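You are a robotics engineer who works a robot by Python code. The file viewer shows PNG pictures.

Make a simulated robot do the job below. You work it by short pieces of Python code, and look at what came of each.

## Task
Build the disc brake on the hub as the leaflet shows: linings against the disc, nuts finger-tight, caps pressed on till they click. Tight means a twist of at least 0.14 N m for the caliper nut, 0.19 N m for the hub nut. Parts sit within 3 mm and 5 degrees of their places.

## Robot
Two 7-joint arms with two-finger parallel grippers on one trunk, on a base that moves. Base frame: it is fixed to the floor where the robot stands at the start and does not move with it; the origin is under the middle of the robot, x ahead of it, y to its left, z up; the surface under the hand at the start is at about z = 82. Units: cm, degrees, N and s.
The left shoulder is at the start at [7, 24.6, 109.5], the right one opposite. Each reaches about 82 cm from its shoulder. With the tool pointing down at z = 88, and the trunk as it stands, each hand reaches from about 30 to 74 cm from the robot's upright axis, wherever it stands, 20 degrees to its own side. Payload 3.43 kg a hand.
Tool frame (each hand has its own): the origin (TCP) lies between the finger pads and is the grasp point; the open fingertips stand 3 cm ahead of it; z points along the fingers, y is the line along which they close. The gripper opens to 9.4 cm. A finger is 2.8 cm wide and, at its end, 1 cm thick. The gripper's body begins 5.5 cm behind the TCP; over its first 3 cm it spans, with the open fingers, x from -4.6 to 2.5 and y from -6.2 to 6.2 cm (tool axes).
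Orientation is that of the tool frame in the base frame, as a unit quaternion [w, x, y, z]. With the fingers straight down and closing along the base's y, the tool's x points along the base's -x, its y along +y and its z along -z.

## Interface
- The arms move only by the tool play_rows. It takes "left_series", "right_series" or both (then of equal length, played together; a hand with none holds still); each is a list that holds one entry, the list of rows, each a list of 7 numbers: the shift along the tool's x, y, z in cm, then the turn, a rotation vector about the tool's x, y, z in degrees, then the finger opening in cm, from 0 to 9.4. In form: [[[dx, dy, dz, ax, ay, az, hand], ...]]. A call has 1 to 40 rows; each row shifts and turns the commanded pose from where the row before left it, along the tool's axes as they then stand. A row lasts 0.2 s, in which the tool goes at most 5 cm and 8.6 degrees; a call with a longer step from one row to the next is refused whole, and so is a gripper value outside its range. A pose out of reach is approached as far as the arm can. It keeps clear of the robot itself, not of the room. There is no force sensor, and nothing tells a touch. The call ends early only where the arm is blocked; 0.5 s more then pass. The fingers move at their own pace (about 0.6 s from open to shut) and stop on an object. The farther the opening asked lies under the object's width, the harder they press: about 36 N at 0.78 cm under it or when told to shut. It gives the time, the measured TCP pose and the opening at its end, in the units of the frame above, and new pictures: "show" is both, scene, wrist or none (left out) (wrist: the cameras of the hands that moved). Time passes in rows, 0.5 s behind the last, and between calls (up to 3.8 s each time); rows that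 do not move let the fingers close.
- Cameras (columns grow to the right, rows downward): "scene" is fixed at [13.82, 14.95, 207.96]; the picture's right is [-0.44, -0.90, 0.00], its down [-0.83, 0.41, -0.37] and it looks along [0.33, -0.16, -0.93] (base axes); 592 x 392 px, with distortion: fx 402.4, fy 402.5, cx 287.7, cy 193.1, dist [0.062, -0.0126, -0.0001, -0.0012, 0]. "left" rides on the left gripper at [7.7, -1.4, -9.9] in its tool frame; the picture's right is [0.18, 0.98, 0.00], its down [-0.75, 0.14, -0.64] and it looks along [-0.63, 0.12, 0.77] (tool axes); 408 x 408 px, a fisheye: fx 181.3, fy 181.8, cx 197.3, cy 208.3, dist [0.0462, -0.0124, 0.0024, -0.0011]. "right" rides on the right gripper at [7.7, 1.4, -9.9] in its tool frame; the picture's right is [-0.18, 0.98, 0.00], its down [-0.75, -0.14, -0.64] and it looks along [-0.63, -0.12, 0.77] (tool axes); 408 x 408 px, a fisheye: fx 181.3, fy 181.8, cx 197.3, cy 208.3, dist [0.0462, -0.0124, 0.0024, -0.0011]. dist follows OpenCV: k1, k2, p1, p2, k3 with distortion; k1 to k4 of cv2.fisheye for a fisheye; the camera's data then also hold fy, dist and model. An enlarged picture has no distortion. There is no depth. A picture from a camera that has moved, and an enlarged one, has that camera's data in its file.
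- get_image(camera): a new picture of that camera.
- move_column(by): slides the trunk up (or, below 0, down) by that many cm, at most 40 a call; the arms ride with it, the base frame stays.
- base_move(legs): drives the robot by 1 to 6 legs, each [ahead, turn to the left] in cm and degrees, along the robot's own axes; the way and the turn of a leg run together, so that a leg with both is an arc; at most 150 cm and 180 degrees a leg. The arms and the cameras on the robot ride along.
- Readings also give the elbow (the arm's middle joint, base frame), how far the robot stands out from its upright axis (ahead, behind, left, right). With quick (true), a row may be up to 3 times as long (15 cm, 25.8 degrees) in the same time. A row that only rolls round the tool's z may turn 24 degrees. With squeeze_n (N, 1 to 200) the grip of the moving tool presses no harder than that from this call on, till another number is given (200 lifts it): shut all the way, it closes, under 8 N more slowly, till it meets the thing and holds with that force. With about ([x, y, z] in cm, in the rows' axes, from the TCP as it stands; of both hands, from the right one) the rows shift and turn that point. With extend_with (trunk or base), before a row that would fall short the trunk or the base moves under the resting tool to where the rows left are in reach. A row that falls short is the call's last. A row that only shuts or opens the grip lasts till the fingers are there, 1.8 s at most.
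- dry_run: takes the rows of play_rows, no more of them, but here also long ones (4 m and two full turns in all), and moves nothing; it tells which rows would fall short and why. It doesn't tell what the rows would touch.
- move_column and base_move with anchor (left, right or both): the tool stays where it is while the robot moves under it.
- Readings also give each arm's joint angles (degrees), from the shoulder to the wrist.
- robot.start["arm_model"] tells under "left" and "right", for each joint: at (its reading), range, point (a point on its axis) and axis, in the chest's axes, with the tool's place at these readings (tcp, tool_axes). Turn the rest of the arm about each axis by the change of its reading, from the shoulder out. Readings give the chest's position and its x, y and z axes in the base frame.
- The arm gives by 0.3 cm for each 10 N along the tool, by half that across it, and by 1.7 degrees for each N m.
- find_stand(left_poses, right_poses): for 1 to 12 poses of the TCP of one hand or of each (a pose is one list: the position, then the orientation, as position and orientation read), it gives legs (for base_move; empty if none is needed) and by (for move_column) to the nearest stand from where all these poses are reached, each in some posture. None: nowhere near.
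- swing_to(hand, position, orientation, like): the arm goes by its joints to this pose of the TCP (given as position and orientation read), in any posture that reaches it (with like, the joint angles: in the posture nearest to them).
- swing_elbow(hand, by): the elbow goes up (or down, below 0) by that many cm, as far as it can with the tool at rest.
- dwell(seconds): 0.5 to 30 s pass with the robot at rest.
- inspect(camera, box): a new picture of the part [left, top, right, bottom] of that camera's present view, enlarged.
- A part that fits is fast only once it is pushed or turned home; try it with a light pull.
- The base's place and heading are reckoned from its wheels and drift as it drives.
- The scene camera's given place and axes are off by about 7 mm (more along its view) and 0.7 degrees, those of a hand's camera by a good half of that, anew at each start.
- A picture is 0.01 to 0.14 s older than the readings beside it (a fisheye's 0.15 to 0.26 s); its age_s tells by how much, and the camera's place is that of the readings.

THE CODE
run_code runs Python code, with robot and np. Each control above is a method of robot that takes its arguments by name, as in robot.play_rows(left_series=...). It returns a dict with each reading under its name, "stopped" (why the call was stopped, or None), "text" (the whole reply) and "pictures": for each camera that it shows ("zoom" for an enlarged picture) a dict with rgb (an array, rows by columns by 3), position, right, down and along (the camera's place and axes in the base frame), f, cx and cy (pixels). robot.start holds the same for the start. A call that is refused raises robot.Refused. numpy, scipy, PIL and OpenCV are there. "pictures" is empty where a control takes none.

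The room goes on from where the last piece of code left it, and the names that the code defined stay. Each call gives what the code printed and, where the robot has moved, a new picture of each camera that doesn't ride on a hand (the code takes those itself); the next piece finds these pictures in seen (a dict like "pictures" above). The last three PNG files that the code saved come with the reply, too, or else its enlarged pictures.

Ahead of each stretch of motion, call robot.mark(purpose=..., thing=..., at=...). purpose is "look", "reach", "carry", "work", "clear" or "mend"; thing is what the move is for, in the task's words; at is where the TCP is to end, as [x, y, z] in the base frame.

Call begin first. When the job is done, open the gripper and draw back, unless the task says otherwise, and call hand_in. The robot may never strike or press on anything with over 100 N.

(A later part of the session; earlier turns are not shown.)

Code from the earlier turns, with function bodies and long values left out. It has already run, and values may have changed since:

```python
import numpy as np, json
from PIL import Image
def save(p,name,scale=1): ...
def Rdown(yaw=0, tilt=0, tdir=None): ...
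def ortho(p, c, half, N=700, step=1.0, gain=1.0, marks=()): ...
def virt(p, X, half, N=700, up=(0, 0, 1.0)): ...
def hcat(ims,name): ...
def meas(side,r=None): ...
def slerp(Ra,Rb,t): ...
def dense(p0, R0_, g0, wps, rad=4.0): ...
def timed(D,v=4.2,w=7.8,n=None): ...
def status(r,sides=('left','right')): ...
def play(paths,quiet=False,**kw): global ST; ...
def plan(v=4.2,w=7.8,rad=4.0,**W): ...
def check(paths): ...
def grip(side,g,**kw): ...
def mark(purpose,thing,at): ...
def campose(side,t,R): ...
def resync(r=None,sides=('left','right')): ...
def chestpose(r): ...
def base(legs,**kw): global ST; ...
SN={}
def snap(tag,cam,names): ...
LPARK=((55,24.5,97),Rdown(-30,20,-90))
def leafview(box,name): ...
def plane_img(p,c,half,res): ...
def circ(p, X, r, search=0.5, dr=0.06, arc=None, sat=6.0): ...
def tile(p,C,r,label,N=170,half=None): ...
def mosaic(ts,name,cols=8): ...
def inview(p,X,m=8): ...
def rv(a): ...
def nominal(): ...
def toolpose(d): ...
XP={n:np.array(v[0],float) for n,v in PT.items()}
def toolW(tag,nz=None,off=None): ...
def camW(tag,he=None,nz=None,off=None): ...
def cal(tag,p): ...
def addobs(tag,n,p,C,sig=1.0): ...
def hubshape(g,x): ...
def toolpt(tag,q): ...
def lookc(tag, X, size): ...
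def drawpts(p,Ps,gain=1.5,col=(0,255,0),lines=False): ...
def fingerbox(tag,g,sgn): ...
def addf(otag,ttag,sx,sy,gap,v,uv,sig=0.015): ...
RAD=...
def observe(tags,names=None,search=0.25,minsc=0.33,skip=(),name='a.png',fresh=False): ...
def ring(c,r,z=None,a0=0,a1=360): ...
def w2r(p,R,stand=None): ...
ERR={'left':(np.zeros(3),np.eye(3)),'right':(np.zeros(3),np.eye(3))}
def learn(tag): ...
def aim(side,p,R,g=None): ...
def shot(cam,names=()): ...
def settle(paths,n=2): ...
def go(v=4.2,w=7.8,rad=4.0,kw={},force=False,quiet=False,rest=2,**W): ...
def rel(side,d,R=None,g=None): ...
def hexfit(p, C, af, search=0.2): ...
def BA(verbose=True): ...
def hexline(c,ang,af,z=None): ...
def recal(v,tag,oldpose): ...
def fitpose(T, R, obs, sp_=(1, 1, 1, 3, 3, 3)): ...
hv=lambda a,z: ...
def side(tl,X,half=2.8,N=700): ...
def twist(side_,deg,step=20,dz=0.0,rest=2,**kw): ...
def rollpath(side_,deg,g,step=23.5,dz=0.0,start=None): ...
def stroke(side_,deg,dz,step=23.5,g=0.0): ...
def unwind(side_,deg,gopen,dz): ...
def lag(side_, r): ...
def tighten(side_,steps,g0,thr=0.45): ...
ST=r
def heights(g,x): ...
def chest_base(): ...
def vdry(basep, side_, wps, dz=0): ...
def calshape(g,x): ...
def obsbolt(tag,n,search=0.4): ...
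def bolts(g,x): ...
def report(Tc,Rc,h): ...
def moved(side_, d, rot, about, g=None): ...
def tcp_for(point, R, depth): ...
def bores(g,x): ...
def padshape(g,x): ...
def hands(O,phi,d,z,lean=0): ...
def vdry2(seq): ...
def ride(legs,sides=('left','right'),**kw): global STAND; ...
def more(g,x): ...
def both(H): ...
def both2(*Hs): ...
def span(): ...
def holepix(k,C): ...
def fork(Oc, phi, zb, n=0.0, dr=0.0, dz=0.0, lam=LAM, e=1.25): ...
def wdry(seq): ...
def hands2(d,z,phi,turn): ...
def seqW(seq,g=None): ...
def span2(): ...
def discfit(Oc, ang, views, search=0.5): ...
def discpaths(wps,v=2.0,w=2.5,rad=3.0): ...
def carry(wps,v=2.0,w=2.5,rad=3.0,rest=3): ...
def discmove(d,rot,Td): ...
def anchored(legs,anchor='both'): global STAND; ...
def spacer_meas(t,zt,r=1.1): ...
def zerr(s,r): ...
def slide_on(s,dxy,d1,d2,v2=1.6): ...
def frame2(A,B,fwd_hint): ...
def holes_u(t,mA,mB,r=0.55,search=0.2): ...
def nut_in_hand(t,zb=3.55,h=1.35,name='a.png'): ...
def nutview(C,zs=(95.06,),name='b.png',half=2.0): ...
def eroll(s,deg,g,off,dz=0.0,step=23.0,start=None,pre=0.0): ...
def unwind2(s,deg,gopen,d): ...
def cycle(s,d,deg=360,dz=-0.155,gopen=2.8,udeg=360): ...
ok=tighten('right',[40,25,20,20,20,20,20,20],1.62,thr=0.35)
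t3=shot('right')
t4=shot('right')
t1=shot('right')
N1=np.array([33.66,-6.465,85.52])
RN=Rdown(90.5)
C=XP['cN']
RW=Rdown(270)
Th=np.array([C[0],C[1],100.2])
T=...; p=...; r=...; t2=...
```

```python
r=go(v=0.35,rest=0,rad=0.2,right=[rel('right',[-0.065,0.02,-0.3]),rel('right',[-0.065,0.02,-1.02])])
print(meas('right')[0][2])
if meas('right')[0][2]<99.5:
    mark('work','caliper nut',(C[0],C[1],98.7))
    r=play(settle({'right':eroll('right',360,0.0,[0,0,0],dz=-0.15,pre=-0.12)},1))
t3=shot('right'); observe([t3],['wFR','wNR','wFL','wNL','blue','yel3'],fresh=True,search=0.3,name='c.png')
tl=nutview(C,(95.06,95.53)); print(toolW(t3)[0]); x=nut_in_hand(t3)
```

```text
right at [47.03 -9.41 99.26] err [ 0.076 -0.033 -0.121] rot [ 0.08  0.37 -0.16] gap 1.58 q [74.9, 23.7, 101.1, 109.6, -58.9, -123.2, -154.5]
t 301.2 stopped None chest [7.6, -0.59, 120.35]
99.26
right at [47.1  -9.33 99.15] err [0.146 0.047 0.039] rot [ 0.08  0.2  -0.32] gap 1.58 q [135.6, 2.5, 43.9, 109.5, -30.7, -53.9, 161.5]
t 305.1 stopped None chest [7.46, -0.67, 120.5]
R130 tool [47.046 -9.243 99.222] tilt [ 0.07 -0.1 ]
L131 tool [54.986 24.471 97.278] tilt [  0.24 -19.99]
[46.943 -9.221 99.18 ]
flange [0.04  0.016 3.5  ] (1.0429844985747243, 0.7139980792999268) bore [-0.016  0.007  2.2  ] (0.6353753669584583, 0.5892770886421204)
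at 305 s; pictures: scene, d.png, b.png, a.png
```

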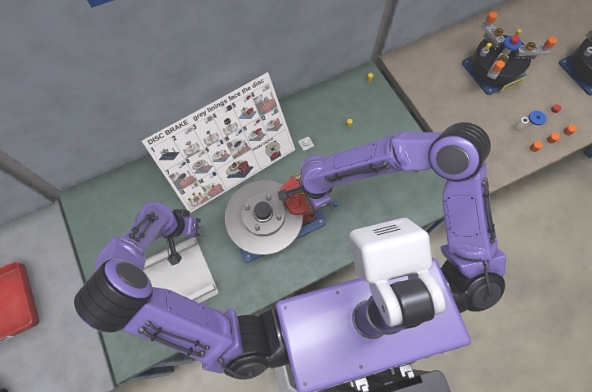

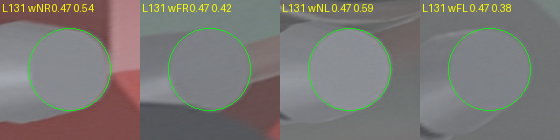

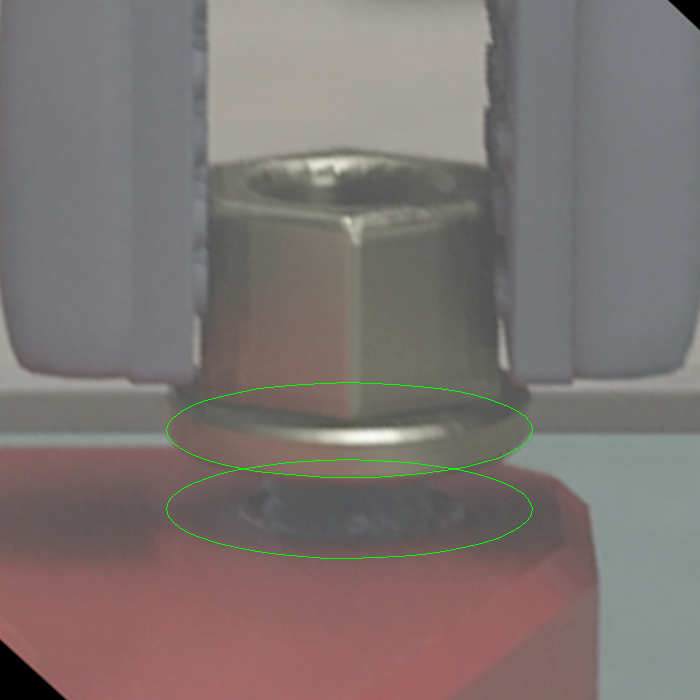

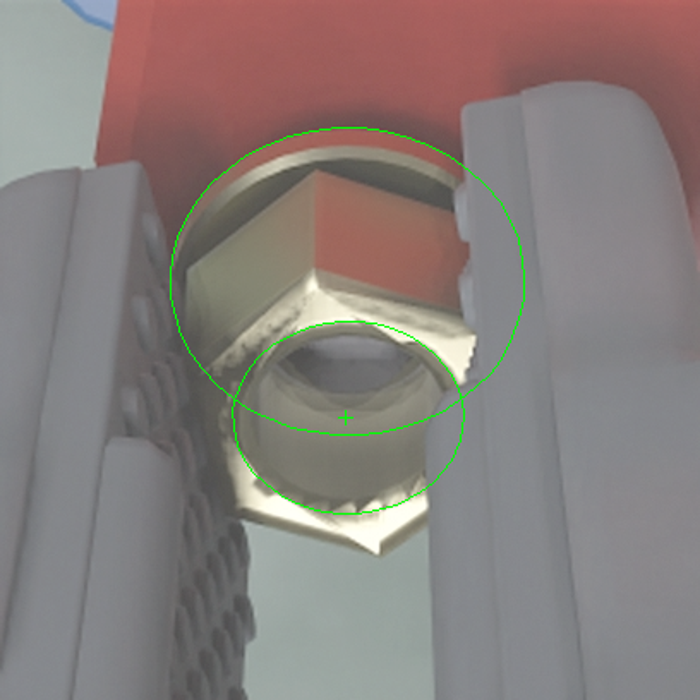

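```python
r=cycle('right',[0.02,0,0.12])
if not r['stopped'] and r['right_finger_gap']<1.7: r=cycle('right',[0,0,0.0])
t3=shot('right'); x=nut_in_hand(t3); print(toolW(t3)[0], lag('right',r))
tl=nutview(C,(95.06,95.22))
```

```text
right at [47.02 -9.3  99.  ] err [ 0.046  0.077 -0.076] rot [ 0.08  0.37 -0.16] gap 1.62 q [138.0, -0.2, 41.7, 109.5, -26.3, -51.3, 157.0]
t 313.6 stopped None chest [7.55, -0.48, 120.38]
  err before closing [ 0.04  0.09 -0.13]
right at [47.15 -9.38 99.01] err [ 0.176 -0.003  0.089] rot [-0.17  0.29 -0.07] gap 1.64 q [138.8, -1.7, 40.7, 109.4, -24.6, -50.1, 155.4]
t 322.2 stopped None chest [7.58, -0.51, 120.63]
  err before closing [ 0.06  0.12 -0.09]
R132 tool [47.079 -9.207 98.897] tilt [-0.04 -0.24]
flange [-0.189 -0.015  3.501] (1.0427135611508456, 0.6234900951385498) bore [-0.202 -0.021  2.201] (0.6006675359595893, 0.591850221157074)
[47.079 -9.207 98.897] [-0.07, -0.18]
L133 tool [55.056 24.573 97.147] tilt [  0.19 -20.06]
at 322 s; pictures: scene, a.png, d.png, b.png
```

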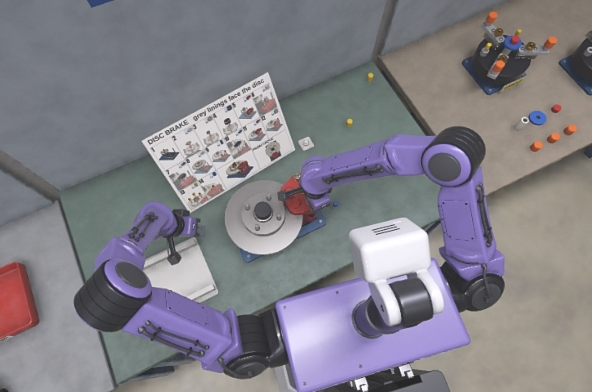

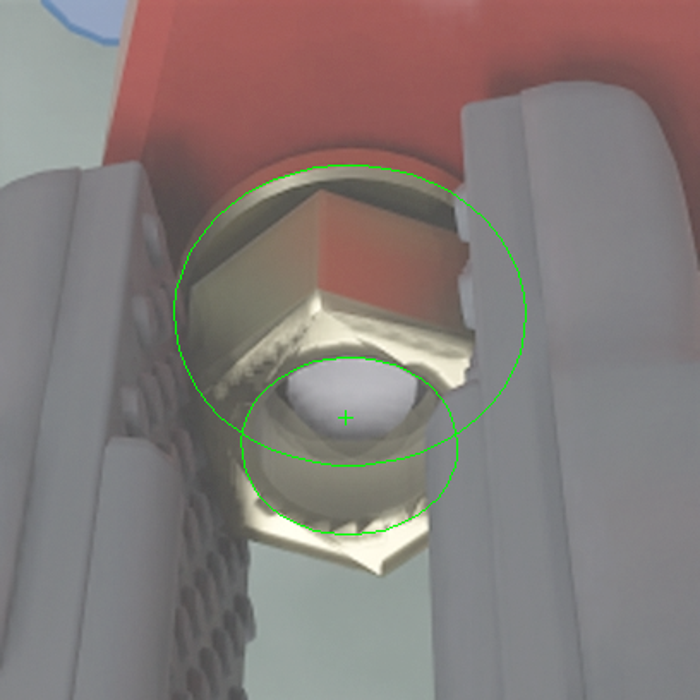

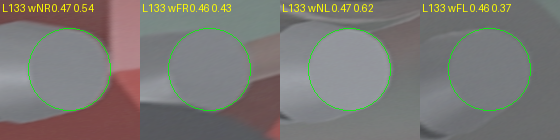

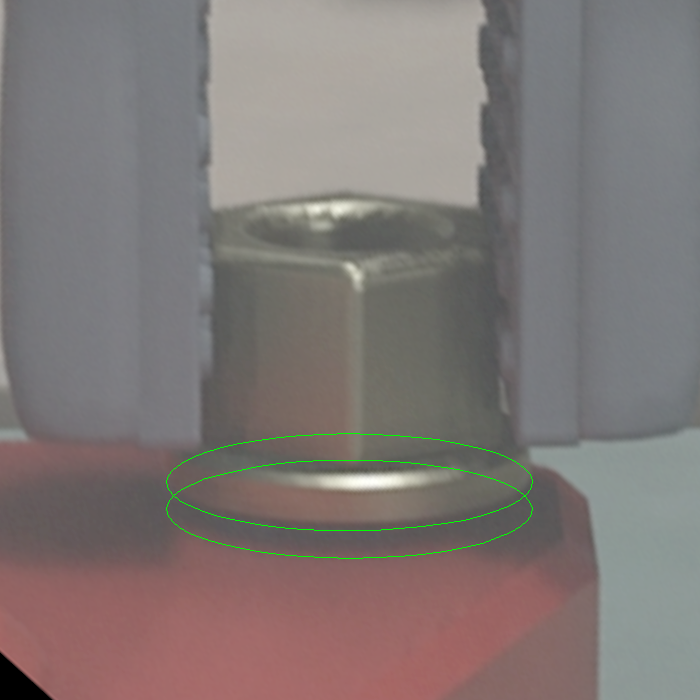

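```python
r=cycle('right',[-0.02,-0.12,0.06],deg=300,dz=-0.125,udeg=300)
l=lag('right',r); print(l)
if np.mean(l)<0.2 and not r['stopped']:
    r=play({'right':unwind2('right',240,2.8,[0,0.0,0.03])},quiet=True)
    r=grip('right',0.0); print('base lag',lag('right',r))
    ok=tighten('right',[55,25,20,20,20,20,20,20],1.63,thr=0.4); print(ok)
t3=shot('right'); x=nut_in_hand(t3)
tl=nutview(C,(95.06,),half=1.5)
```

```text
right at [47.02 -9.42 98.86] err [0.066 0.077 0.004] rot [ 0.4   0.04 -0.32] gap 1.61 q [139.3, -1.8, 40.1, 109.7, -23.8, -49.0, 154.3]
t 330.0 stopped None chest [7.58, -0.54, 120.58]
  err before closing [ 0.09  0.13 -0.07]
[-0.32, -0.36]
right at [47.04 -9.39 98.83] err [ 0.086  0.107 -0.056] rot [-0.04 -0.02  0.1 ] gap 1.58 q [98.5, 23.4, 77.2, 109.7, -57.9, -94.1, -47.9]
t 334.0 stopped None chest [7.59, -0.54, 120.7]
base lag [0.1, 0.08]
0 55 lag [0.11, 0.0] gap 1.58 q7 2.2 None
1 25 lag [0.47, 0.43] gap 1.58 q7 24.2 None
True
R134 tool [47.045 -9.263 98.714] tilt [ 0.11 -0.11]
flange [-0.076 -0.002  3.5  ] (1.0572052681309827, 0.6786669492721558) bore [-0.04  -0.025  2.2  ] (0.5835777602014508, 0.5421381592750549)
L135 tool [55.022 24.581 97.138] tilt [  0.18 -20.06]
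at 336 s; pictures: scene, a.png, d.png, b.png
```

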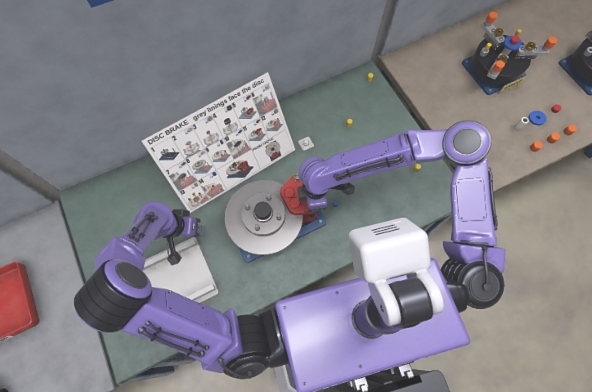

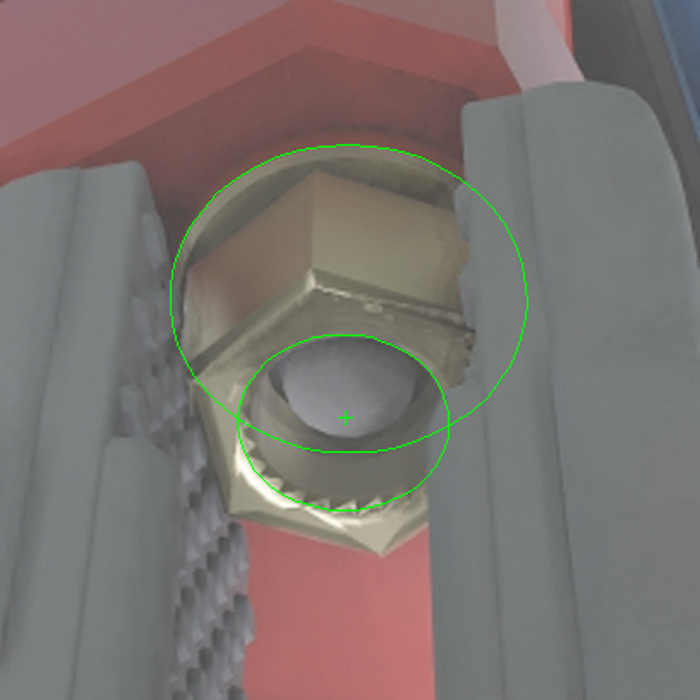

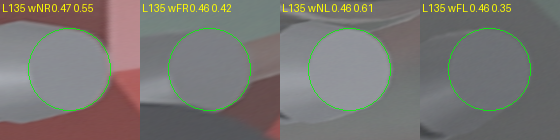

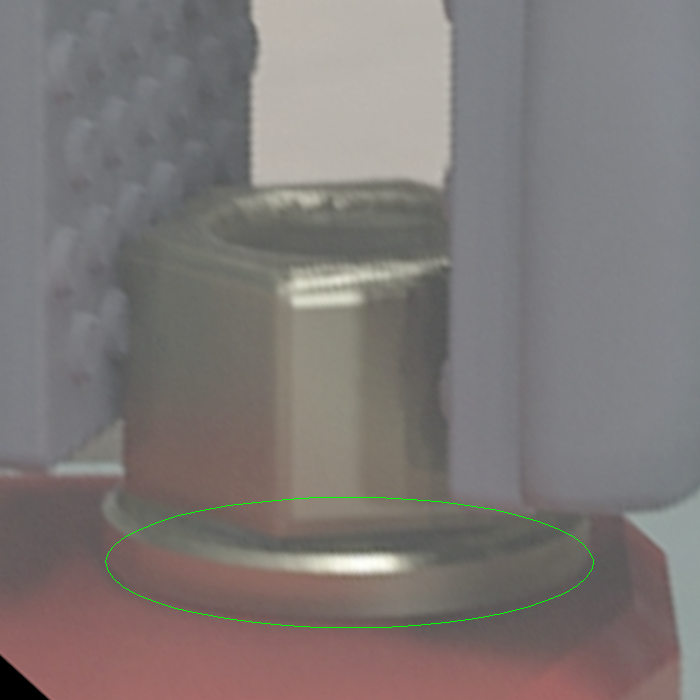

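```python
tighten('right',[12],1.63,thr=0.4)
mark('clear','caliper nut',(C[0],C[1],102))
r=grip('right',3.2); print('lag released',lag('right',r))
t4=shot('right'); observe([t4],['wFR','wNR','wFL','wNL','blue','yel3'],fresh=True,search=0.3,name='c.png'); BA(0); learn(t4)
RAD.pop('cN',None)
Y=XP['yel3'].copy(); RY=Rdown(0); zy=84.6-1.4+2.98
mark('reach','yellow cap',(Y[0],Y[1],zy))
r=go(v=4.2,rest=2,rad=3,right=[rel('right',[0,0,3.8],g=3.2),aim('right',(Y[0]-2.5,Y[1]+2.5,99),Rdown(15),3.2),aim('right',(Y[0],Y[1],zy+4),RY,3.2),aim('right',(Y[0],Y[1],zy),RY,3.2)])
t1=shot('right'); observe([t1],['yel3','blue'],fresh=True,search=0.35,name='c.png'); BA(0); T,R=toolW(t1); print(T,R.T@(XP['yel3']-T))
save(lookc(t1,Y-[0,0,1],3),'a.png',1.5)
```

```text
0 12 lag [1.08, 0.96] gap 1.62 q7 34.1 None
right at [47.05 -9.4  98.79] err [ 0.096  0.097 -0.096] rot [0.   0.33 0.  ] gap 3.26 q [114.2, 18.1, 62.9, 109.5, -51.2, -77.4, 34.9]
t 337.5 stopped None chest [7.51, -0.58, 120.45]
lag released [0.0, 0.07]
R136 tool [46.992 -9.258 98.807] tilt [ 0.07 -0.15]
track err right [ 0.088  0.151 -0.093] [0.03  0.228 0.094]
right at [ 61.73 -22.11  86.12] err [ 0.02   0.041 -0.153] rot [-0.2  -0.12  0.04] gap 3.26 q [96.9, 15.0, 50.2, 70.9, -50.5, -67.2, 54.9]
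t 340.5 stopped None chest [7.54, -0.53, 120.74]
R137 tool [ 61.656 -21.946  86.115] tilt [ 0.29 -0.28]
[ 61.771 -22.024  86.202] [-0.019  0.192  1.588]
at 340 s; pictures: scene, c.png, a.png
```

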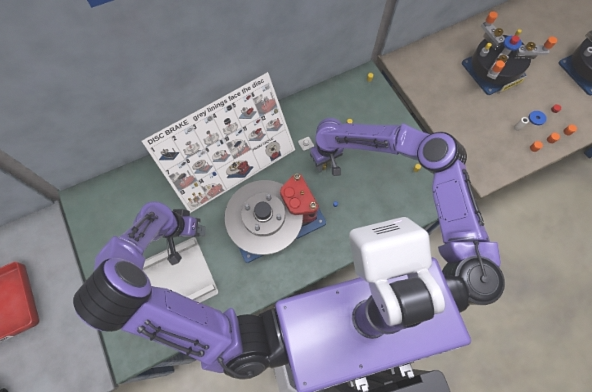

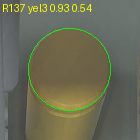

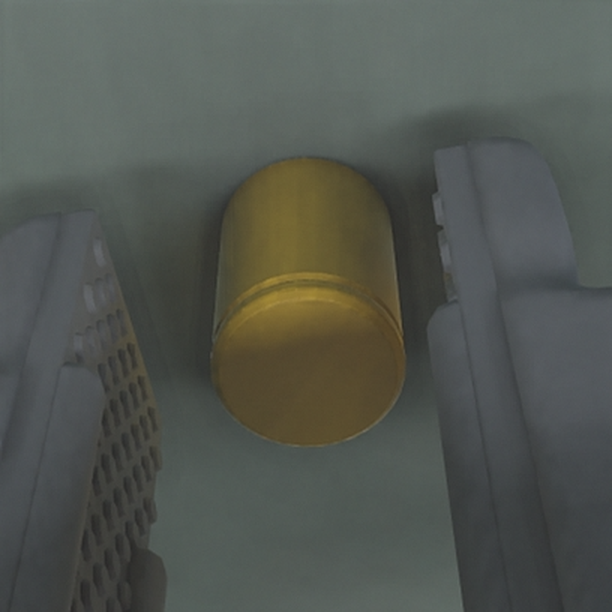

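```python
learn(t1); RAD.pop('yel3',None)
def cap_in_hand(t,zt,r=0.95,h=2.6,name='a.png'):
    T,R=toolW(t); top=T+R@zt; bot=top-[0,0,h]
    p=lookc(t,(top+bot)/2,2.2*r+0.5); xd=np.degrees(np.arctan2(*(p['position']-top)[1::-1]))
    c1=circ(p,top,r,search=0.25,dr=0.02,arc=[(xd+120,xd+240),(xd-50,xd+50)]); c2=circ(p,bot+[0,0,0.05],r+0.02,search=0.25,dr=0.02,arc=[(xd-65,xd+65)])
    print('top',c1[0].round(3),R.T@(c1[0]-T),np.round(c1[1:],3),'\nbot',c2[0].round(3),R.T@(c2[0]-T),np.round(c2[1:],3))
    drawpts(p,[ring(c1[0],c1[1]),ring(c2[0],c2[1])],1.6).resize((600,600)).save(name); return c1,c2
WST=['wFR','wNR','wFL','wNL']
def hover_look(n,zt,r=0.95,h=2.6,extra=()):
    global t2,tl
    C=XP[n]; t2=shot('right'); tl=shot('left'); free=[w for w in WST if w in RAD]
    observe([t2],[w for w in free if w!=n]+list(extra),fresh=True,search=0.3,name='c.png')
    observe([tl],free,fresh=True,search=0.35,name='d.png'); BA(0)
    T,R=toolW(t2); print('tool',T,np.degrees(np.arcsin(R[:2,2])))
    c1,c2=cap_in_hand(t2,zt,r,h); print('stud',XP[n])
    p=side(tl,[C[0],C[1],C[2]+1],2.6,700); drawpts(p,[ring(c2[0],c2[1]),ring(c1[0],c1[1]),ring(C,.465)],1.8).save('b.png')
    hcat([Image.open('c.png'),Image.open('d.png')],'c.png'); return c1,c2
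C=XP['wFR']; RC=Rdown(-45); Th=np.array([C[0],C[1],100.8])
mark('carry','yellow cap',Th-[0,0,3])
r=play({'right':[rel('right',[0,0.15,0],g=0.0)]*3})
r=go(v=4.0,rest=3,rad=3.5,right=[aim('right',(61.5,-21,97),Rdown(-10),0),aim('right',(59.5,-13,102.3),Rdown(-25),0),aim('right',(C[0]+0.4,C[1]-1.5,102.2),RC,0),aim('right',Th,RC,0)])
c1,c2=hover_look('wFR',np.array([0,0,1.59]))
```

```text
track err right [ 0.053 -0.029 -0.071] [-0.252 -0.065 -0.034]
right at [ 61.76 -21.98  86.11] err [ 0.05   0.021 -0.163] rot [-0.31 -0.12  0.04] gap 1.77 q [96.9, 14.6, 50.2, 70.7, -50.3, -67.2, 55.0]
t 341.1 stopped None chest [7.55, -0.51, 120.74]
right at [ 55.8    1.12 100.79] err [ 0.031  0.02  -0.081] rot [ 0.05  0.06 -0.14] gap 1.77 q [120.4, -12.7, 52.3, 73.8, -22.6, -74.0, 118.8]
t 344.0 stopped None chest [7.56, -0.57, 120.52]
R138 tool [ 55.766   1.322 100.756] tilt [-0.11  0.29]
L139 tool [55.034 24.596 97.169] tilt [  0.21 -20.  ]
tool [ 55.793   1.317 100.71 ] [-0.087  0.289]
top [55.921  1.161 99.12 ] [-0.208 -0.023  1.589] [0.928 0.416] 
bot [55.914  1.219 96.57 ] [-0.173  0.006  4.139] [0.96  0.647]
stud [55.756  1.208 95.985]
at 344 s; pictures: scene, a.png, b.png, c.png
```

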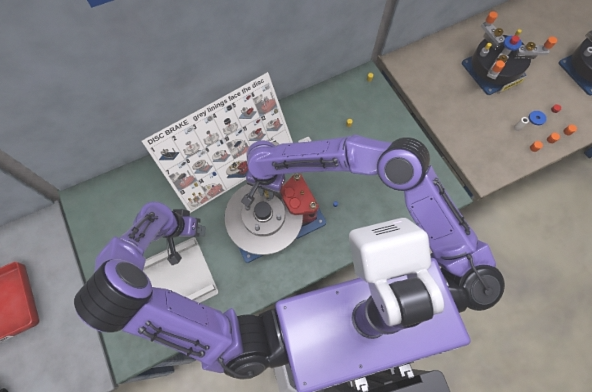

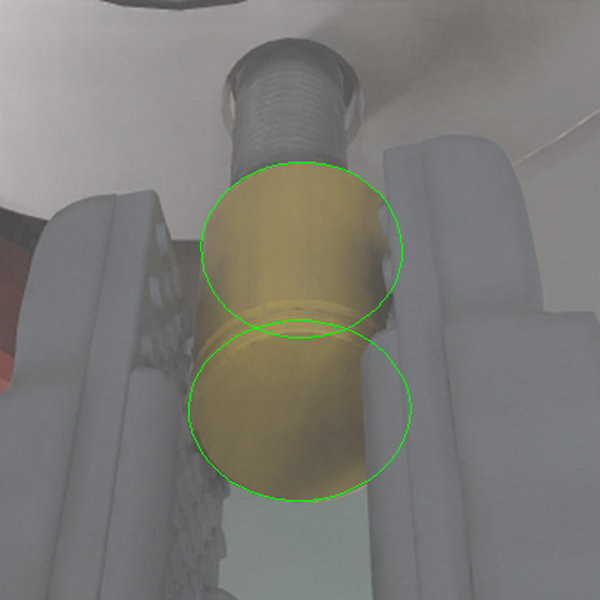

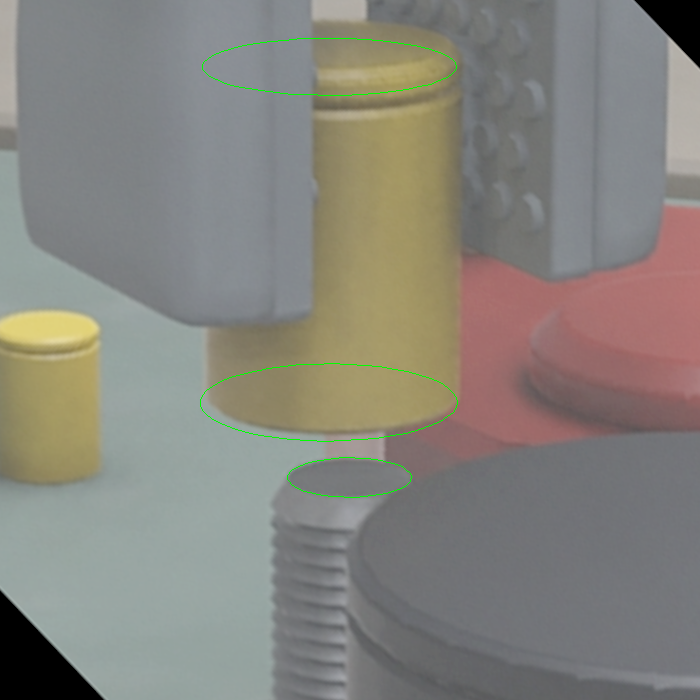

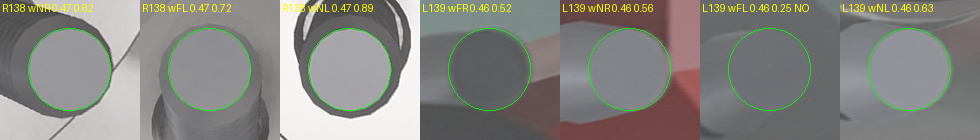

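```python
e0=zerr('right',ST)
r=go(v=0.45,rest=0,rad=0.2,right=[rel('right',[-0.125,-0.04,-0.35]),rel('right',[-0.125,-0.04,-1.4])])
if zerr('right',r)-e0<0.25:
    r=go(v=0.6,rest=2,right=[rel('right',[0,0,-1.5])])
def capview(n,zs,name='b.png'):
    global tl
    C=XP[n]; tl=shot('left'); free=[w for w in WST if w in RAD and w!=n]
    if free: observe([tl],free,fresh=True,search=0.35,name='d.png'); BA(0)
    p=side(tl,[C[0],C[1],95.2],2.6,700); drawpts(p,[ring(C,0.96,z) for z in zs],1.8).save(name)
def capnow(n,zt,name='a.png'):
    global t3
    t3=shot('right'); observe([t3],[w for w in WST if w in RAD and w!=n],fresh=True,search=0.3,name='c.png'); BA(0); T,R=toolW(t3); print('tool',T)
    C=XP[n]; p=lookc(t3,[C[0],C[1],94.8],2.6); drawpts(p,[ring(C,0.96,93.55),ring(C,0.95,T[2]-zt)],1.6).resize((600,600)).save(name)
capnow('wFR',1.5); capview('wFR',(93.55,96.2))
```

```text
right at [55.8   1.06 99.25] err [ 0.156  0.    -0.221] rot [ 0.05  0.06 -0.14] gap 1.77 q [119.3, -13.3, 51.2, 74.0, -23.6, -72.0, 118.3]
t 345.4 stopped None chest [7.57, -0.56, 120.52]
right at [55.67  1.06 97.87] err [ 0.026  0.    -0.101] rot [ 0.11 -0.09 -0.14] gap 1.77 q [118.2, -13.8, 50.1, 74.0, -24.5, -70.1, 117.8]
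t 346.9 stopped None chest [7.55, -0.54, 120.52]
R140 tool [55.663  1.215 97.932] tilt [-0.04  0.4 ]
tool [55.646  1.255 97.888]
L141 tool [55.026 24.62  97.17 ] tilt [  0.24 -20.08]
at 347 s; pictures: scene, a.png, d.png, b.png
```

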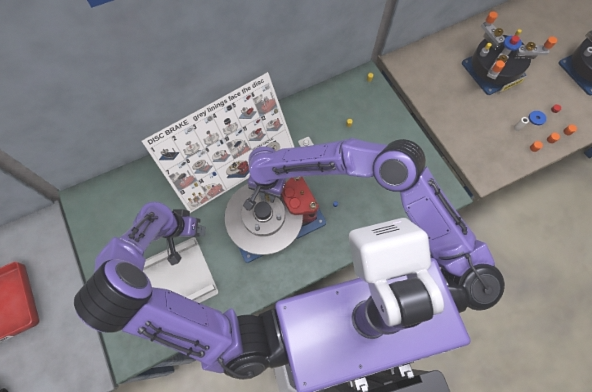

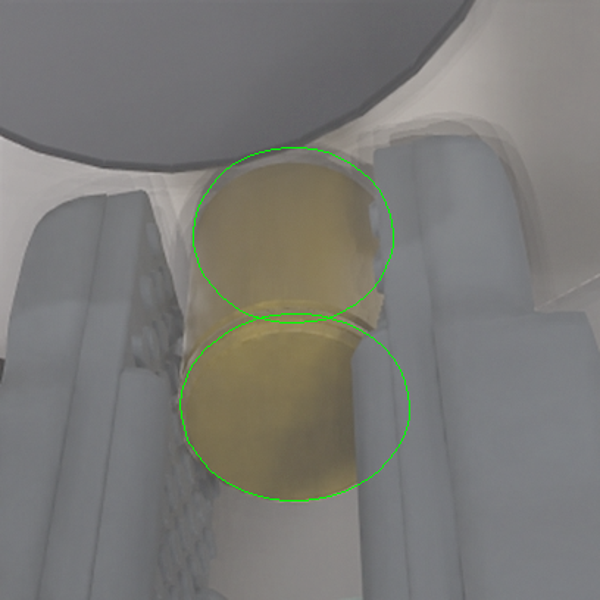

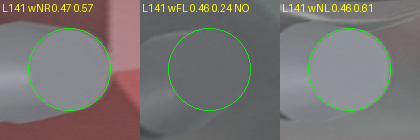

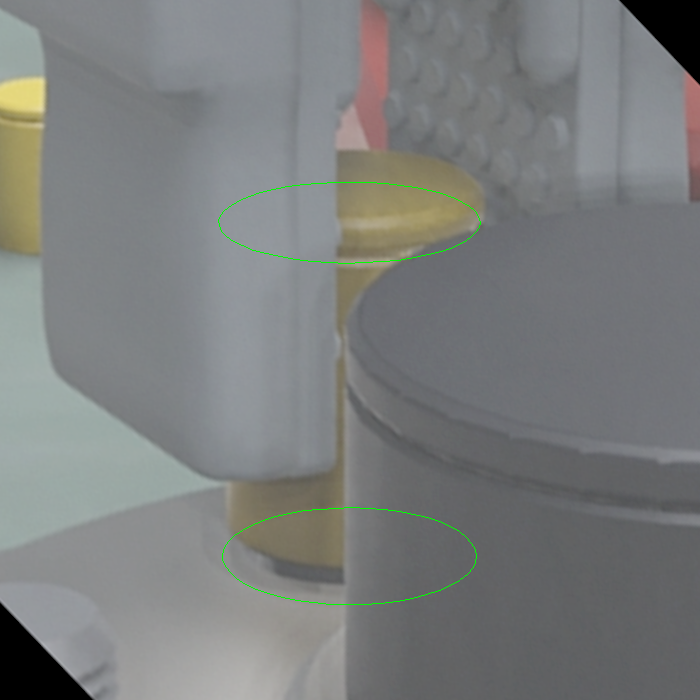

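```python
mark('work','yellow cap',(C[0],C[1],97.55))
for d in (0.5,0.55):
    r=go(v=0.28,rest=0,right=[rel('right',[0,0,-d])])
capnow('wFR',1.5); capview('wFR',(93.55,96.2))
```

```text
right at [55.74  0.98 97.79] err [ 0.096 -0.08   0.319] rot [ 0.   -0.05 -0.24] gap 1.77 q [118.0, -14.1, 49.9, 73.6, -24.5, -70.1, 117.8]
t 348.0 stopped None chest [7.49, -0.61, 120.48]
right at [55.73  0.98 97.79] err [ 0.086 -0.08   0.869] rot [ 0.13 -0.35 -0.14] gap 1.77 q [117.9, -14.3, 49.7, 73.4, -24.6, -69.8, 117.7]
t 348.8 stopped None chest [7.23, -0.51, 120.5]
R142 tool [55.67   1.21  97.762] tilt [0.29 0.36]
tool [55.654  1.254 97.764]
L143 tool [54.885 24.574 97.229] tilt [  0.26 -20.08]
at 349 s; pictures: scene, a.png, d.png, b.png
```

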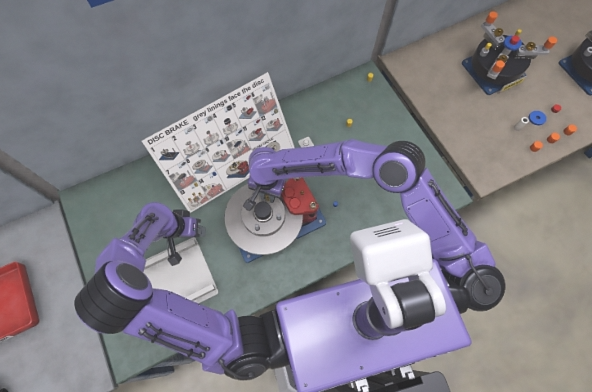

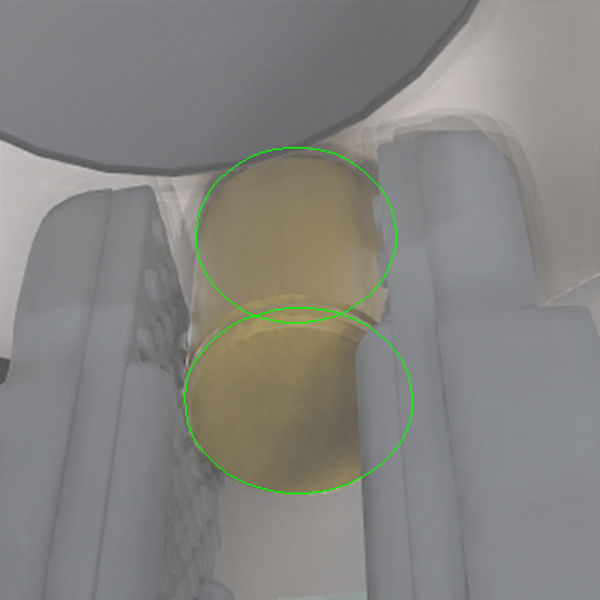

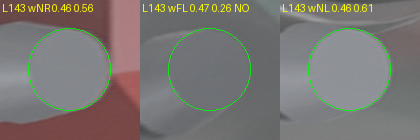

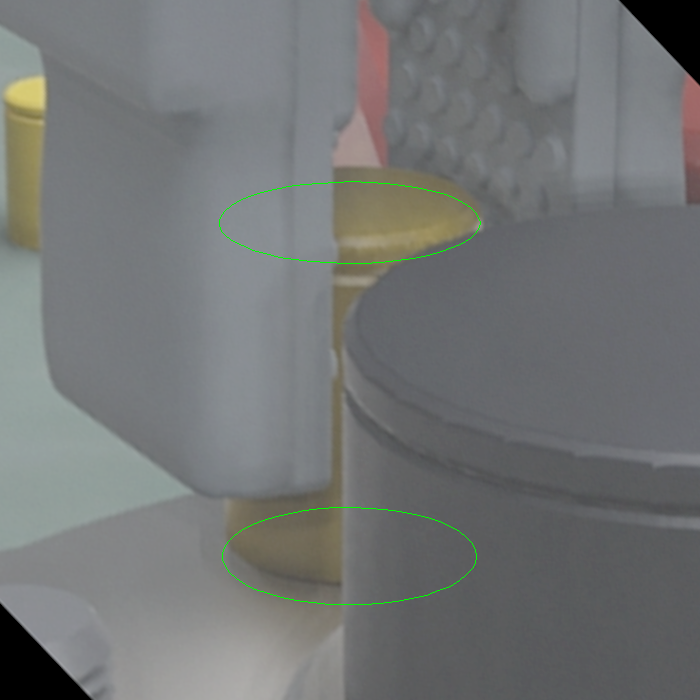

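```python
r=go(v=0.4,rest=1,right=[rel('right',[0,0,0.97+0.25])])
capnow('wFR',1.5); capview('wFR',(93.72,96.32))
```

```text
right at [55.75  0.99 97.79] err [ 0.106 -0.07  -0.351] rot [-0.04 -0.15 -0.03] gap 1.77 q [117.6, -13.8, 50.5, 73.8, -25.6, -70.5, 118.5]
t 350.1 stopped None chest [7.61, -0.49, 120.49]
R144 tool [55.646  1.22  97.835] tilt [0.05 0.16]
tool [55.669  1.268 97.767]
L145 tool [55.042 24.574 97.212] tilt [  0.21 -20.14]
at 350 s; pictures: scene, a.png, d.png, b.png
```

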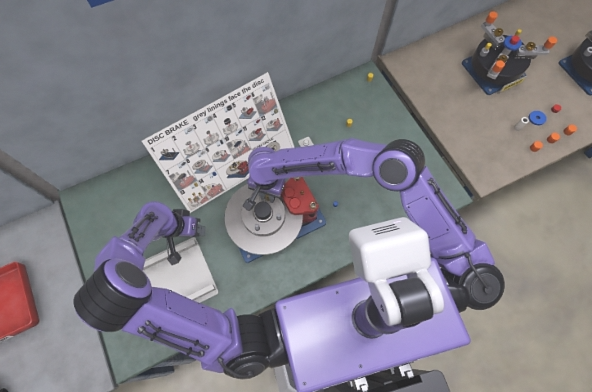

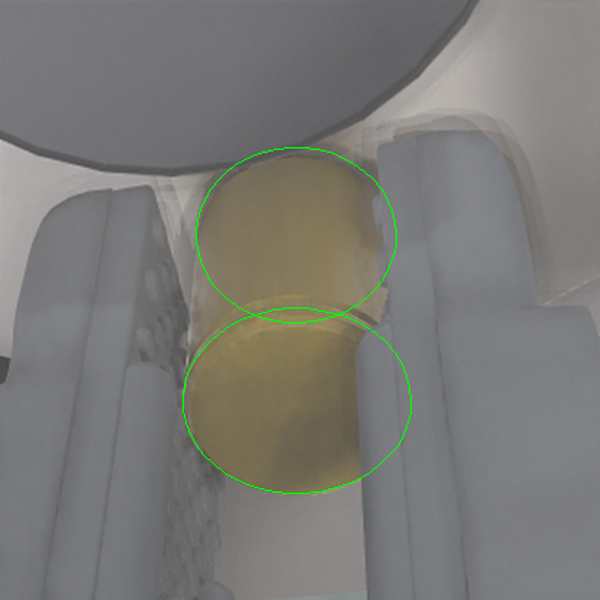

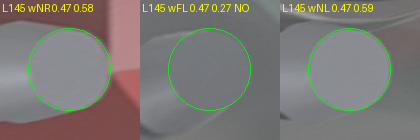

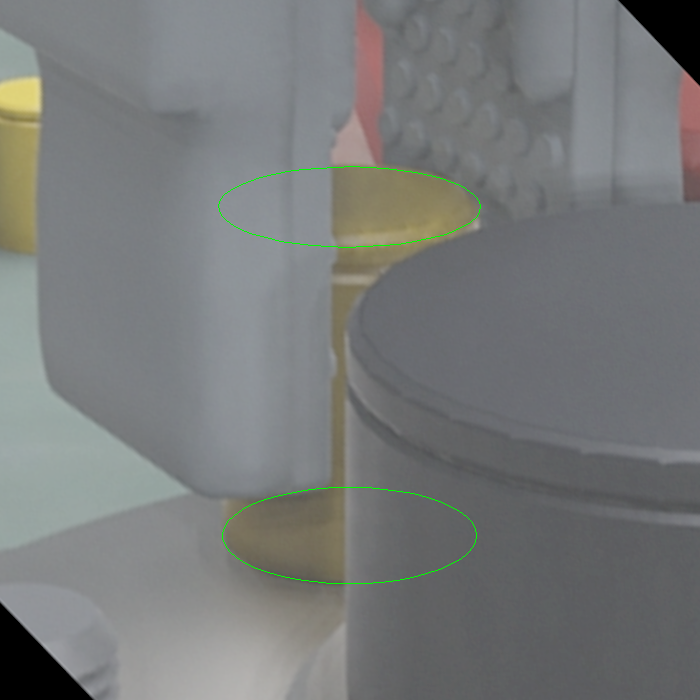

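```python
RAD.pop('wFR',None); XP['capFR']=np.array([XP['wFR'][0],XP['wFR'][1],96.3]); RAD['capFR']=0.94
mark('clear','yellow cap',(C[0],C[1],102))
r=play({'right':[rel('right',[0,0,-0.2],g=3.1)]})
ERR['right']=(np.array([0.08,0.03,-0.1]),np.eye(3))
Y=XP['yel4'].copy(); RY=Rdown(10)
mark('reach','yellow cap',(Y[0],Y[1],zy))
r=go(v=4.4,rest=2,rad=3,right=[rel('right',[0,0,4.2],g=3.1),aim('right',(52,-20,101.5),Rdown(-15),3.2),aim('right',(Y[0]+0.3,Y[1]+1.5,zy+6),RY,3.2),aim('right',(Y[0],Y[1],zy+2.5),RY,3.2),aim('right',(Y[0],Y[1],zy),RY,3.2)])
t1=shot('right'); observe([t1],['yel4'],fresh=True,search=0.35,name='c.png'); BA(0); T,R=toolW(t1); print(T,R.T@(XP['yel4']-T))
save(lookc(t1,Y-[0,0,1],3),'a.png',1.5)
```

```text
right at [55.79  1.01 97.79] err [ 0.146 -0.05  -0.151] rot [-0.04 -0.15 -0.03] gap 3.13 q [117.5, -13.9, 50.4, 73.6, -25.4, -70.6, 118.5]
t 350.9 stopped None chest [7.6, -0.5, 120.52]
right at [ 46.9  -49.8   86.24] err [ 0.113  0.056 -0.04 ] rot [-0.01  0.11 -0.07] gap 3.2 q [111.8, 63.0, 36.4, 94.8, -63.6, -65.6, 21.4]
t 354.7 stopped None chest [7.56, -0.53, 120.48]
R146 tool [ 46.993 -49.666  86.272] tilt [-0.19 -0.03]
[ 47.089 -49.611  86.33 ] [ 0.154 -0.09   1.716]
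at 355 s; pictures: scene, c.png, a.png
```

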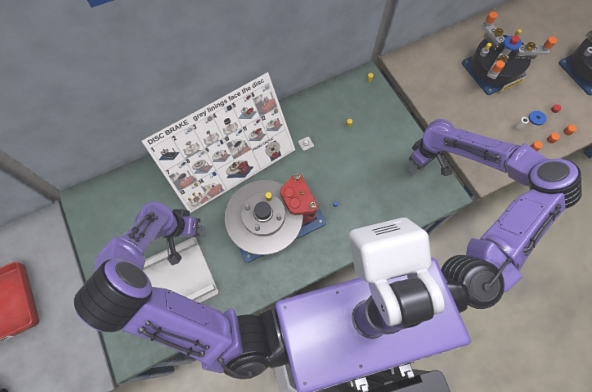

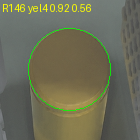

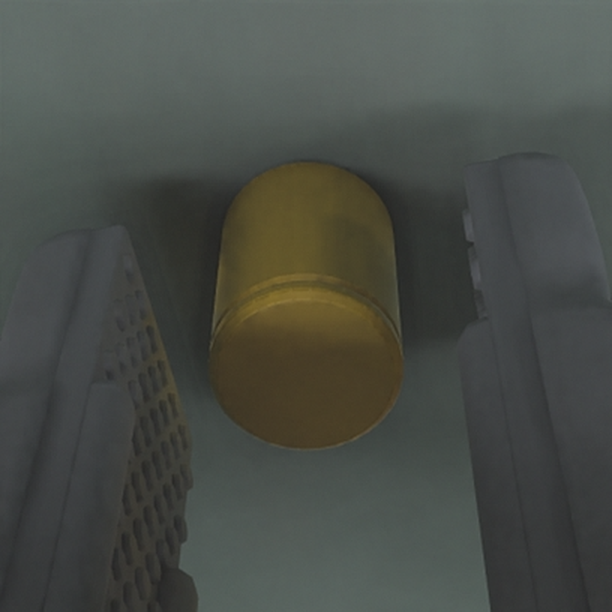

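```python
RAD.pop('yel4',None)
C=XP['wNR']; RC=Rdown(45); Th=np.array([C[0],C[1],100.85])
mark('carry','yellow cap',Th-[0,0,3])
r=play({'right':[rel('right',[0,-0.06,0],g=0.0)]*3})
r=go(v=4.2,rest=3,rad=3.5,right=[aim('right',(47,-47,94),Rdown(12),0),aim('right',(48,-17,102.4),Rdown(35),0),aim('right',(C[0]-0.1,C[1]-1.5,102.3),RC,0),aim('right',Th,RC,0)])
c1,c2=hover_look('wNR',np.array([0,0,1.62]),extra=['capFR'])
XP.setdefault('nip',np.array([52.23,-8.1,96.5])); save(lookc(t2,XP['nip']-[0,0,0.6],1.5),'d.png',1.5)
```

```text
right at [ 46.9  -49.81  86.22] err [ 0.113  0.106 -0.06 ] rot [-0.01  0.11 -0.07] gap 1.81 q [111.8, 63.0, 36.4, 94.8, -63.6, -65.5, 21.4]
t 355.6 stopped None chest [7.58, -0.53, 120.48]
right at [ 48.74   1.08 100.82] err [ 0.064  0.017 -0.13 ] rot [0.   0.   0.11] gap 1.81 q [116.6, -2.2, 65.0, 92.2, -39.8, -77.5, 48.1]
t 359.5 stopped None chest [7.57, -0.52, 120.44]
R147 tool [ 48.688   1.296 100.836] tilt [ 0.01 -0.01]
L148 tool [55.01  24.553 97.211] tilt [  0.23 -20.07]
tool [ 48.713   1.292 100.843] [ 0.015 -0.01 ]
top [48.663  1.265 99.223] [0.055 0.016 1.62 ] [0.945 0.447] 
bot [48.665  1.258 96.673] [0.059 0.011 4.17 ] [0.944 0.714]
stud [48.689  1.213 95.985]
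at 360 s; pictures: scene, b.png, c.png, d.png
```

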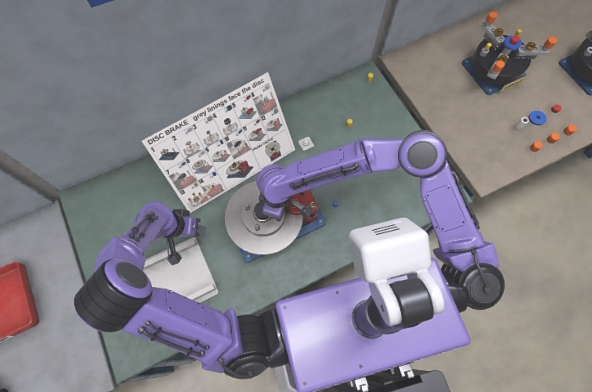

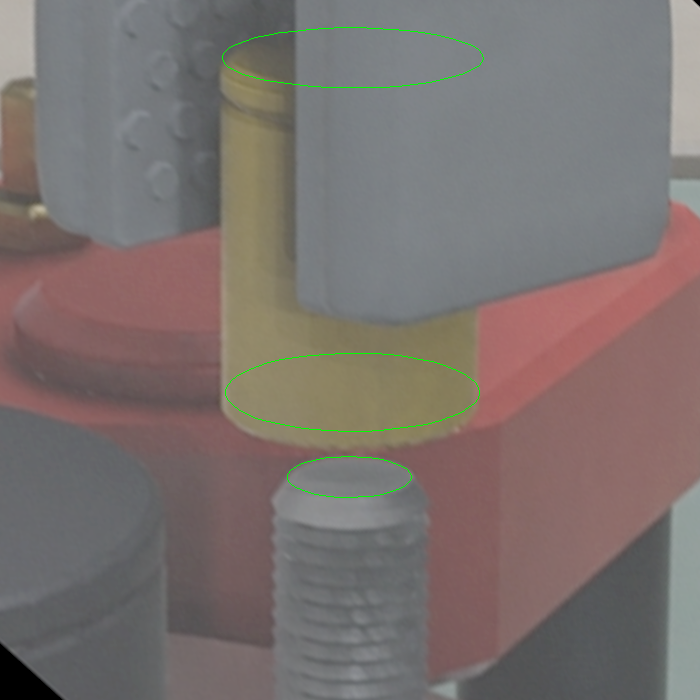

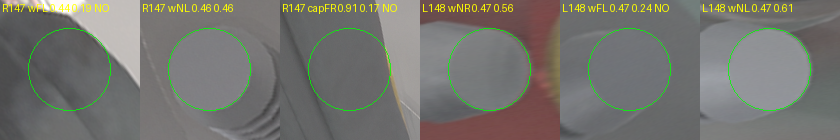

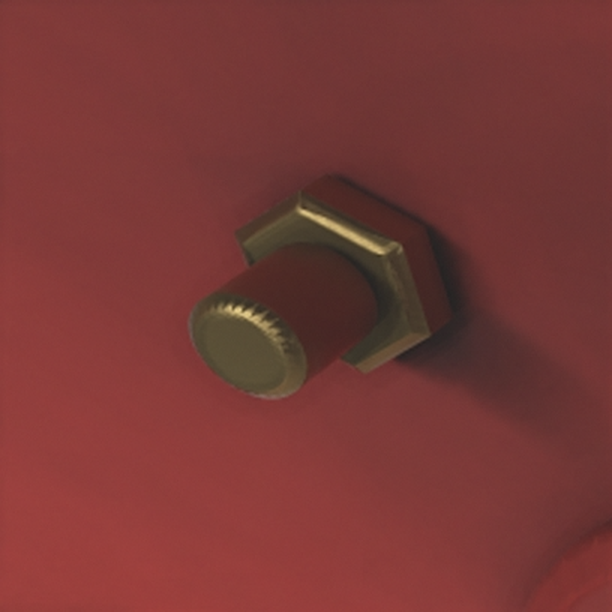

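```python
pn_r=lookc(t2,XP['nip'],1.2); pn_l=lookc(tl,XP['nip']-[0,0,.5],1.6)
c=circ(pn_r,[52.23,-8.1,96.45],0.37,search=0.4,dr=0.05); print(c)
I1=drawpts(pn_r,[ring(c[0],c[1])],1.8).resize((600,600)); I2=drawpts(virt(pn_l,c[0]-[0,0,.5],1.3,600),[ring(c[0],c[1]),ring(c[0],0.65,95.06)],1.8); hcat([I1,I2],'n.png')
NIPV=(t2,pn_r,tl,pn_l,c)
def seat_cap(n,dxy,drop,press=0.9,pull=0.25,entry=1.4,at=None):
    e0=zerr('right',ST)
    r=go(v=0.45,rest=0,rad=0.2,right=[rel('right',[dxy[0],dxy[1],-0.3]),rel('right',[dxy[0],dxy[1],-entry])])
    if zerr('right',r)-e0>0.25 or r['stopped']: print('BLOCKED'); return False
    mark('work',at[0],at[1])
    r=go(v=0.45,rest=1,right=[rel('right',[0,0,-(drop-entry)-press])]); z1=meas('right',r)[0][2]; e1=zerr('right',r)-e0
    print('pressed: force ~',round(e1/0.03),'N z',z1)
    if r['stopped'] or abs(e1-press)>0.35: print('UNEXPECTED'); return False
    r=go(v=0.4,rest=1,right=[rel('right',[0,0,e1+pull])]); print('pulled: force ~',round((zerr('right',r)-e0)/0.03),'N rise',round(meas('right',r)[0][2]-z1,2))
    return True
print(seat_cap('wNR',(0,-0.08),2.85,at=('yellow cap',(C[0],C[1],98.0))))
capview('wNR',(93.72,96.32)); Image.open('n.png').save('a.png')
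```

```text
(array([52.318, -8.366, 96.45 ]), 0.34953011002013207, 0.5576632618904114)
right at [48.7   1.13 99.44] err [ 0.024  0.147 -0.11 ] rot [ 0.04 -0.11  0.11] gap 1.81 q [115.8, -2.7, 63.7, 92.5, -41.4, -75.6, 48.0]
t 361.0 stopped None chest [7.6, -0.51, 120.44]
right at [48.73  0.88 97.92] err [ 0.054 -0.103  0.72 ] rot [ 0.13 -0.32  0.  ] gap 1.81 q [114.4, -3.6, 62.2, 91.9, -43.0, -73.4, 47.3]
t 362.7 stopped None chest [7.42, -0.52, 120.52]
pressed: force ~ 28 N z 97.92
right at [48.76  0.89 97.92] err [ 0.084 -0.093 -0.38 ] rot [-0.09  0.21  0.11] gap 1.81 q [114.2, -3.3, 62.7, 92.0, -43.0, -74.3, 47.8]
t 364.0 stopped None chest [7.63, -0.64, 120.44]
pulled: force ~ -8 N rise 0.0
True
L149 tool [55.058 24.552 97.13 ] tilt [  0.17 -20.06]
at 364 s; pictures: scene, d.png, b.png, a.png
```

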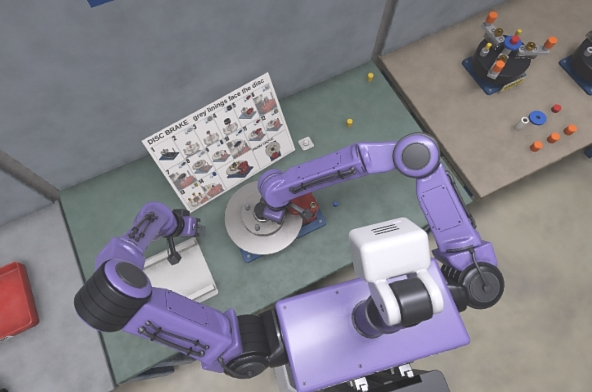

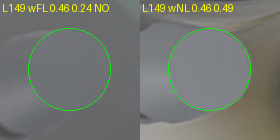

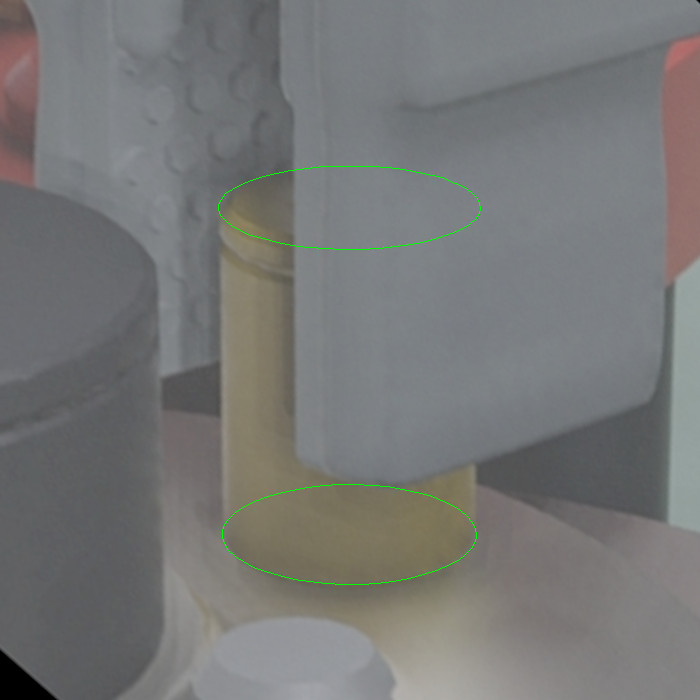

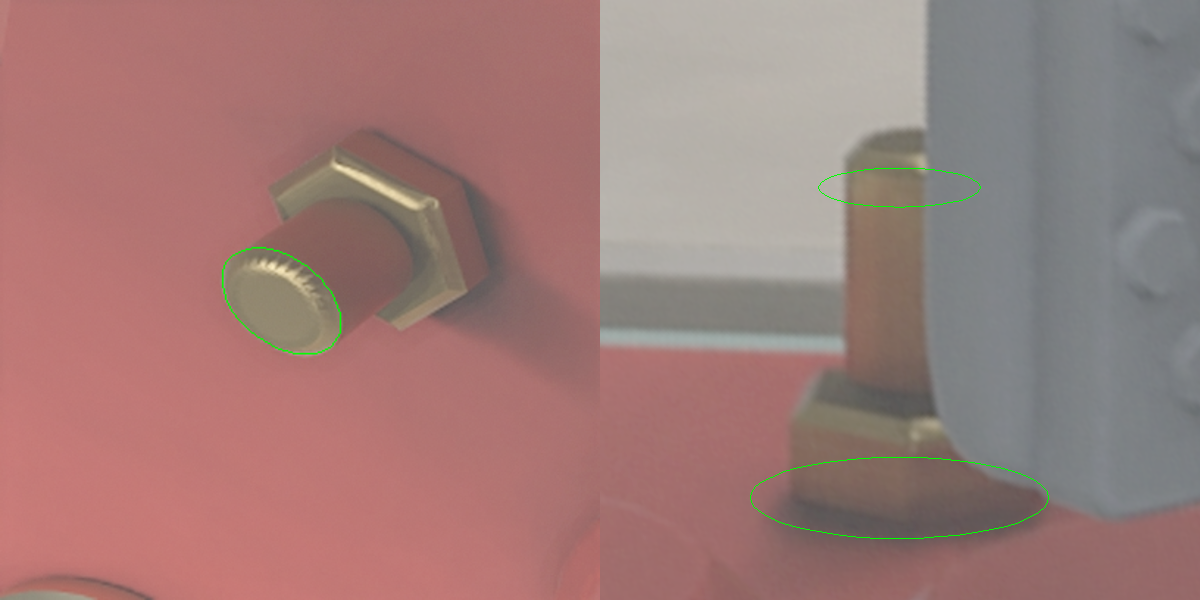

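```python
RAD.pop('wNR',None); XP['capNR']=np.array([XP['wNR'][0],XP['wNR'][1],96.3]); RAD['capNR']=0.94
XP['nip']=np.array([52.23,-8.32,96.58])
S5=(21.0,-2.6,-5)
def tg(P,zt,R,depth=1.4): # TCP so that the fingers' end is 'depth' under the top
    return np.array([P[0],P[1],zt-depth])-R[:,2]*2.98
tests={'yel2':[(np.array([72.7,-38.1,86.2]),Rdown(-30))],
 'wNL':[(np.array([48.7,8.3,101]),Rdown(-45)),(np.array([48.7,8.3,97]),Rdown(-45))],
 'blue':[(np.array([48,-19,92]),Rdown(0)),(np.array([48,-19,85.3]),Rdown(0))],
 'nip':[(np.array([52.2,-8.3,101]),Rdown(0))]}
for tlt in (14,18,22):
    Rt=Rdown(-25,tlt); tests['yel1 %d'%tlt]=[(tg(XP['yel1'],84.6,Rt)+[-2,1,4],Rt),(tg(XP['yel1'],84.6,Rt),Rt)]
Rt=Rdown(45,20); tests['wFL']=[(tg(XP['wFL'],99.3,Rt),Rt),(tg(XP['wFL'],95.5,Rt),Rt)]
for k,w in tests.items(): print(k,vdry(S5,'right',w)[:330].replace('\n',' '))
print('left',vdry(S5,'left',[(np.array(LPARK[0],float),LPARK[1])])[:300])
print(ST['chest position'],ST.get('stands out'))
sc=shot('scene'); save(SN[sc]['full'],'a.png',2); save(SN[tl]['full'],'b.png',2)
```

```text
yel2 every row is in reach
wNL every row is in reach
blue every row is in reach
nip every row is in reach
yel1 14 right hand would fall short: row 2 (row 2: the arm is stretched; short by 0.6 cm and 0.0 degrees; the last pose is in reach with the trunk moved by -5.0 cm; with extend_with the robot looks for a place from which the rows are in reach)
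yel1 18 every row is in reach
yel1 22 every row is in reach
wFL every row is in reach
left every row is in reach
[7.63, -0.64, 120.44] [46.4, 27.2, 47.9, 30.9]
at 364 s; pictures: scene, a.png, b.png
```

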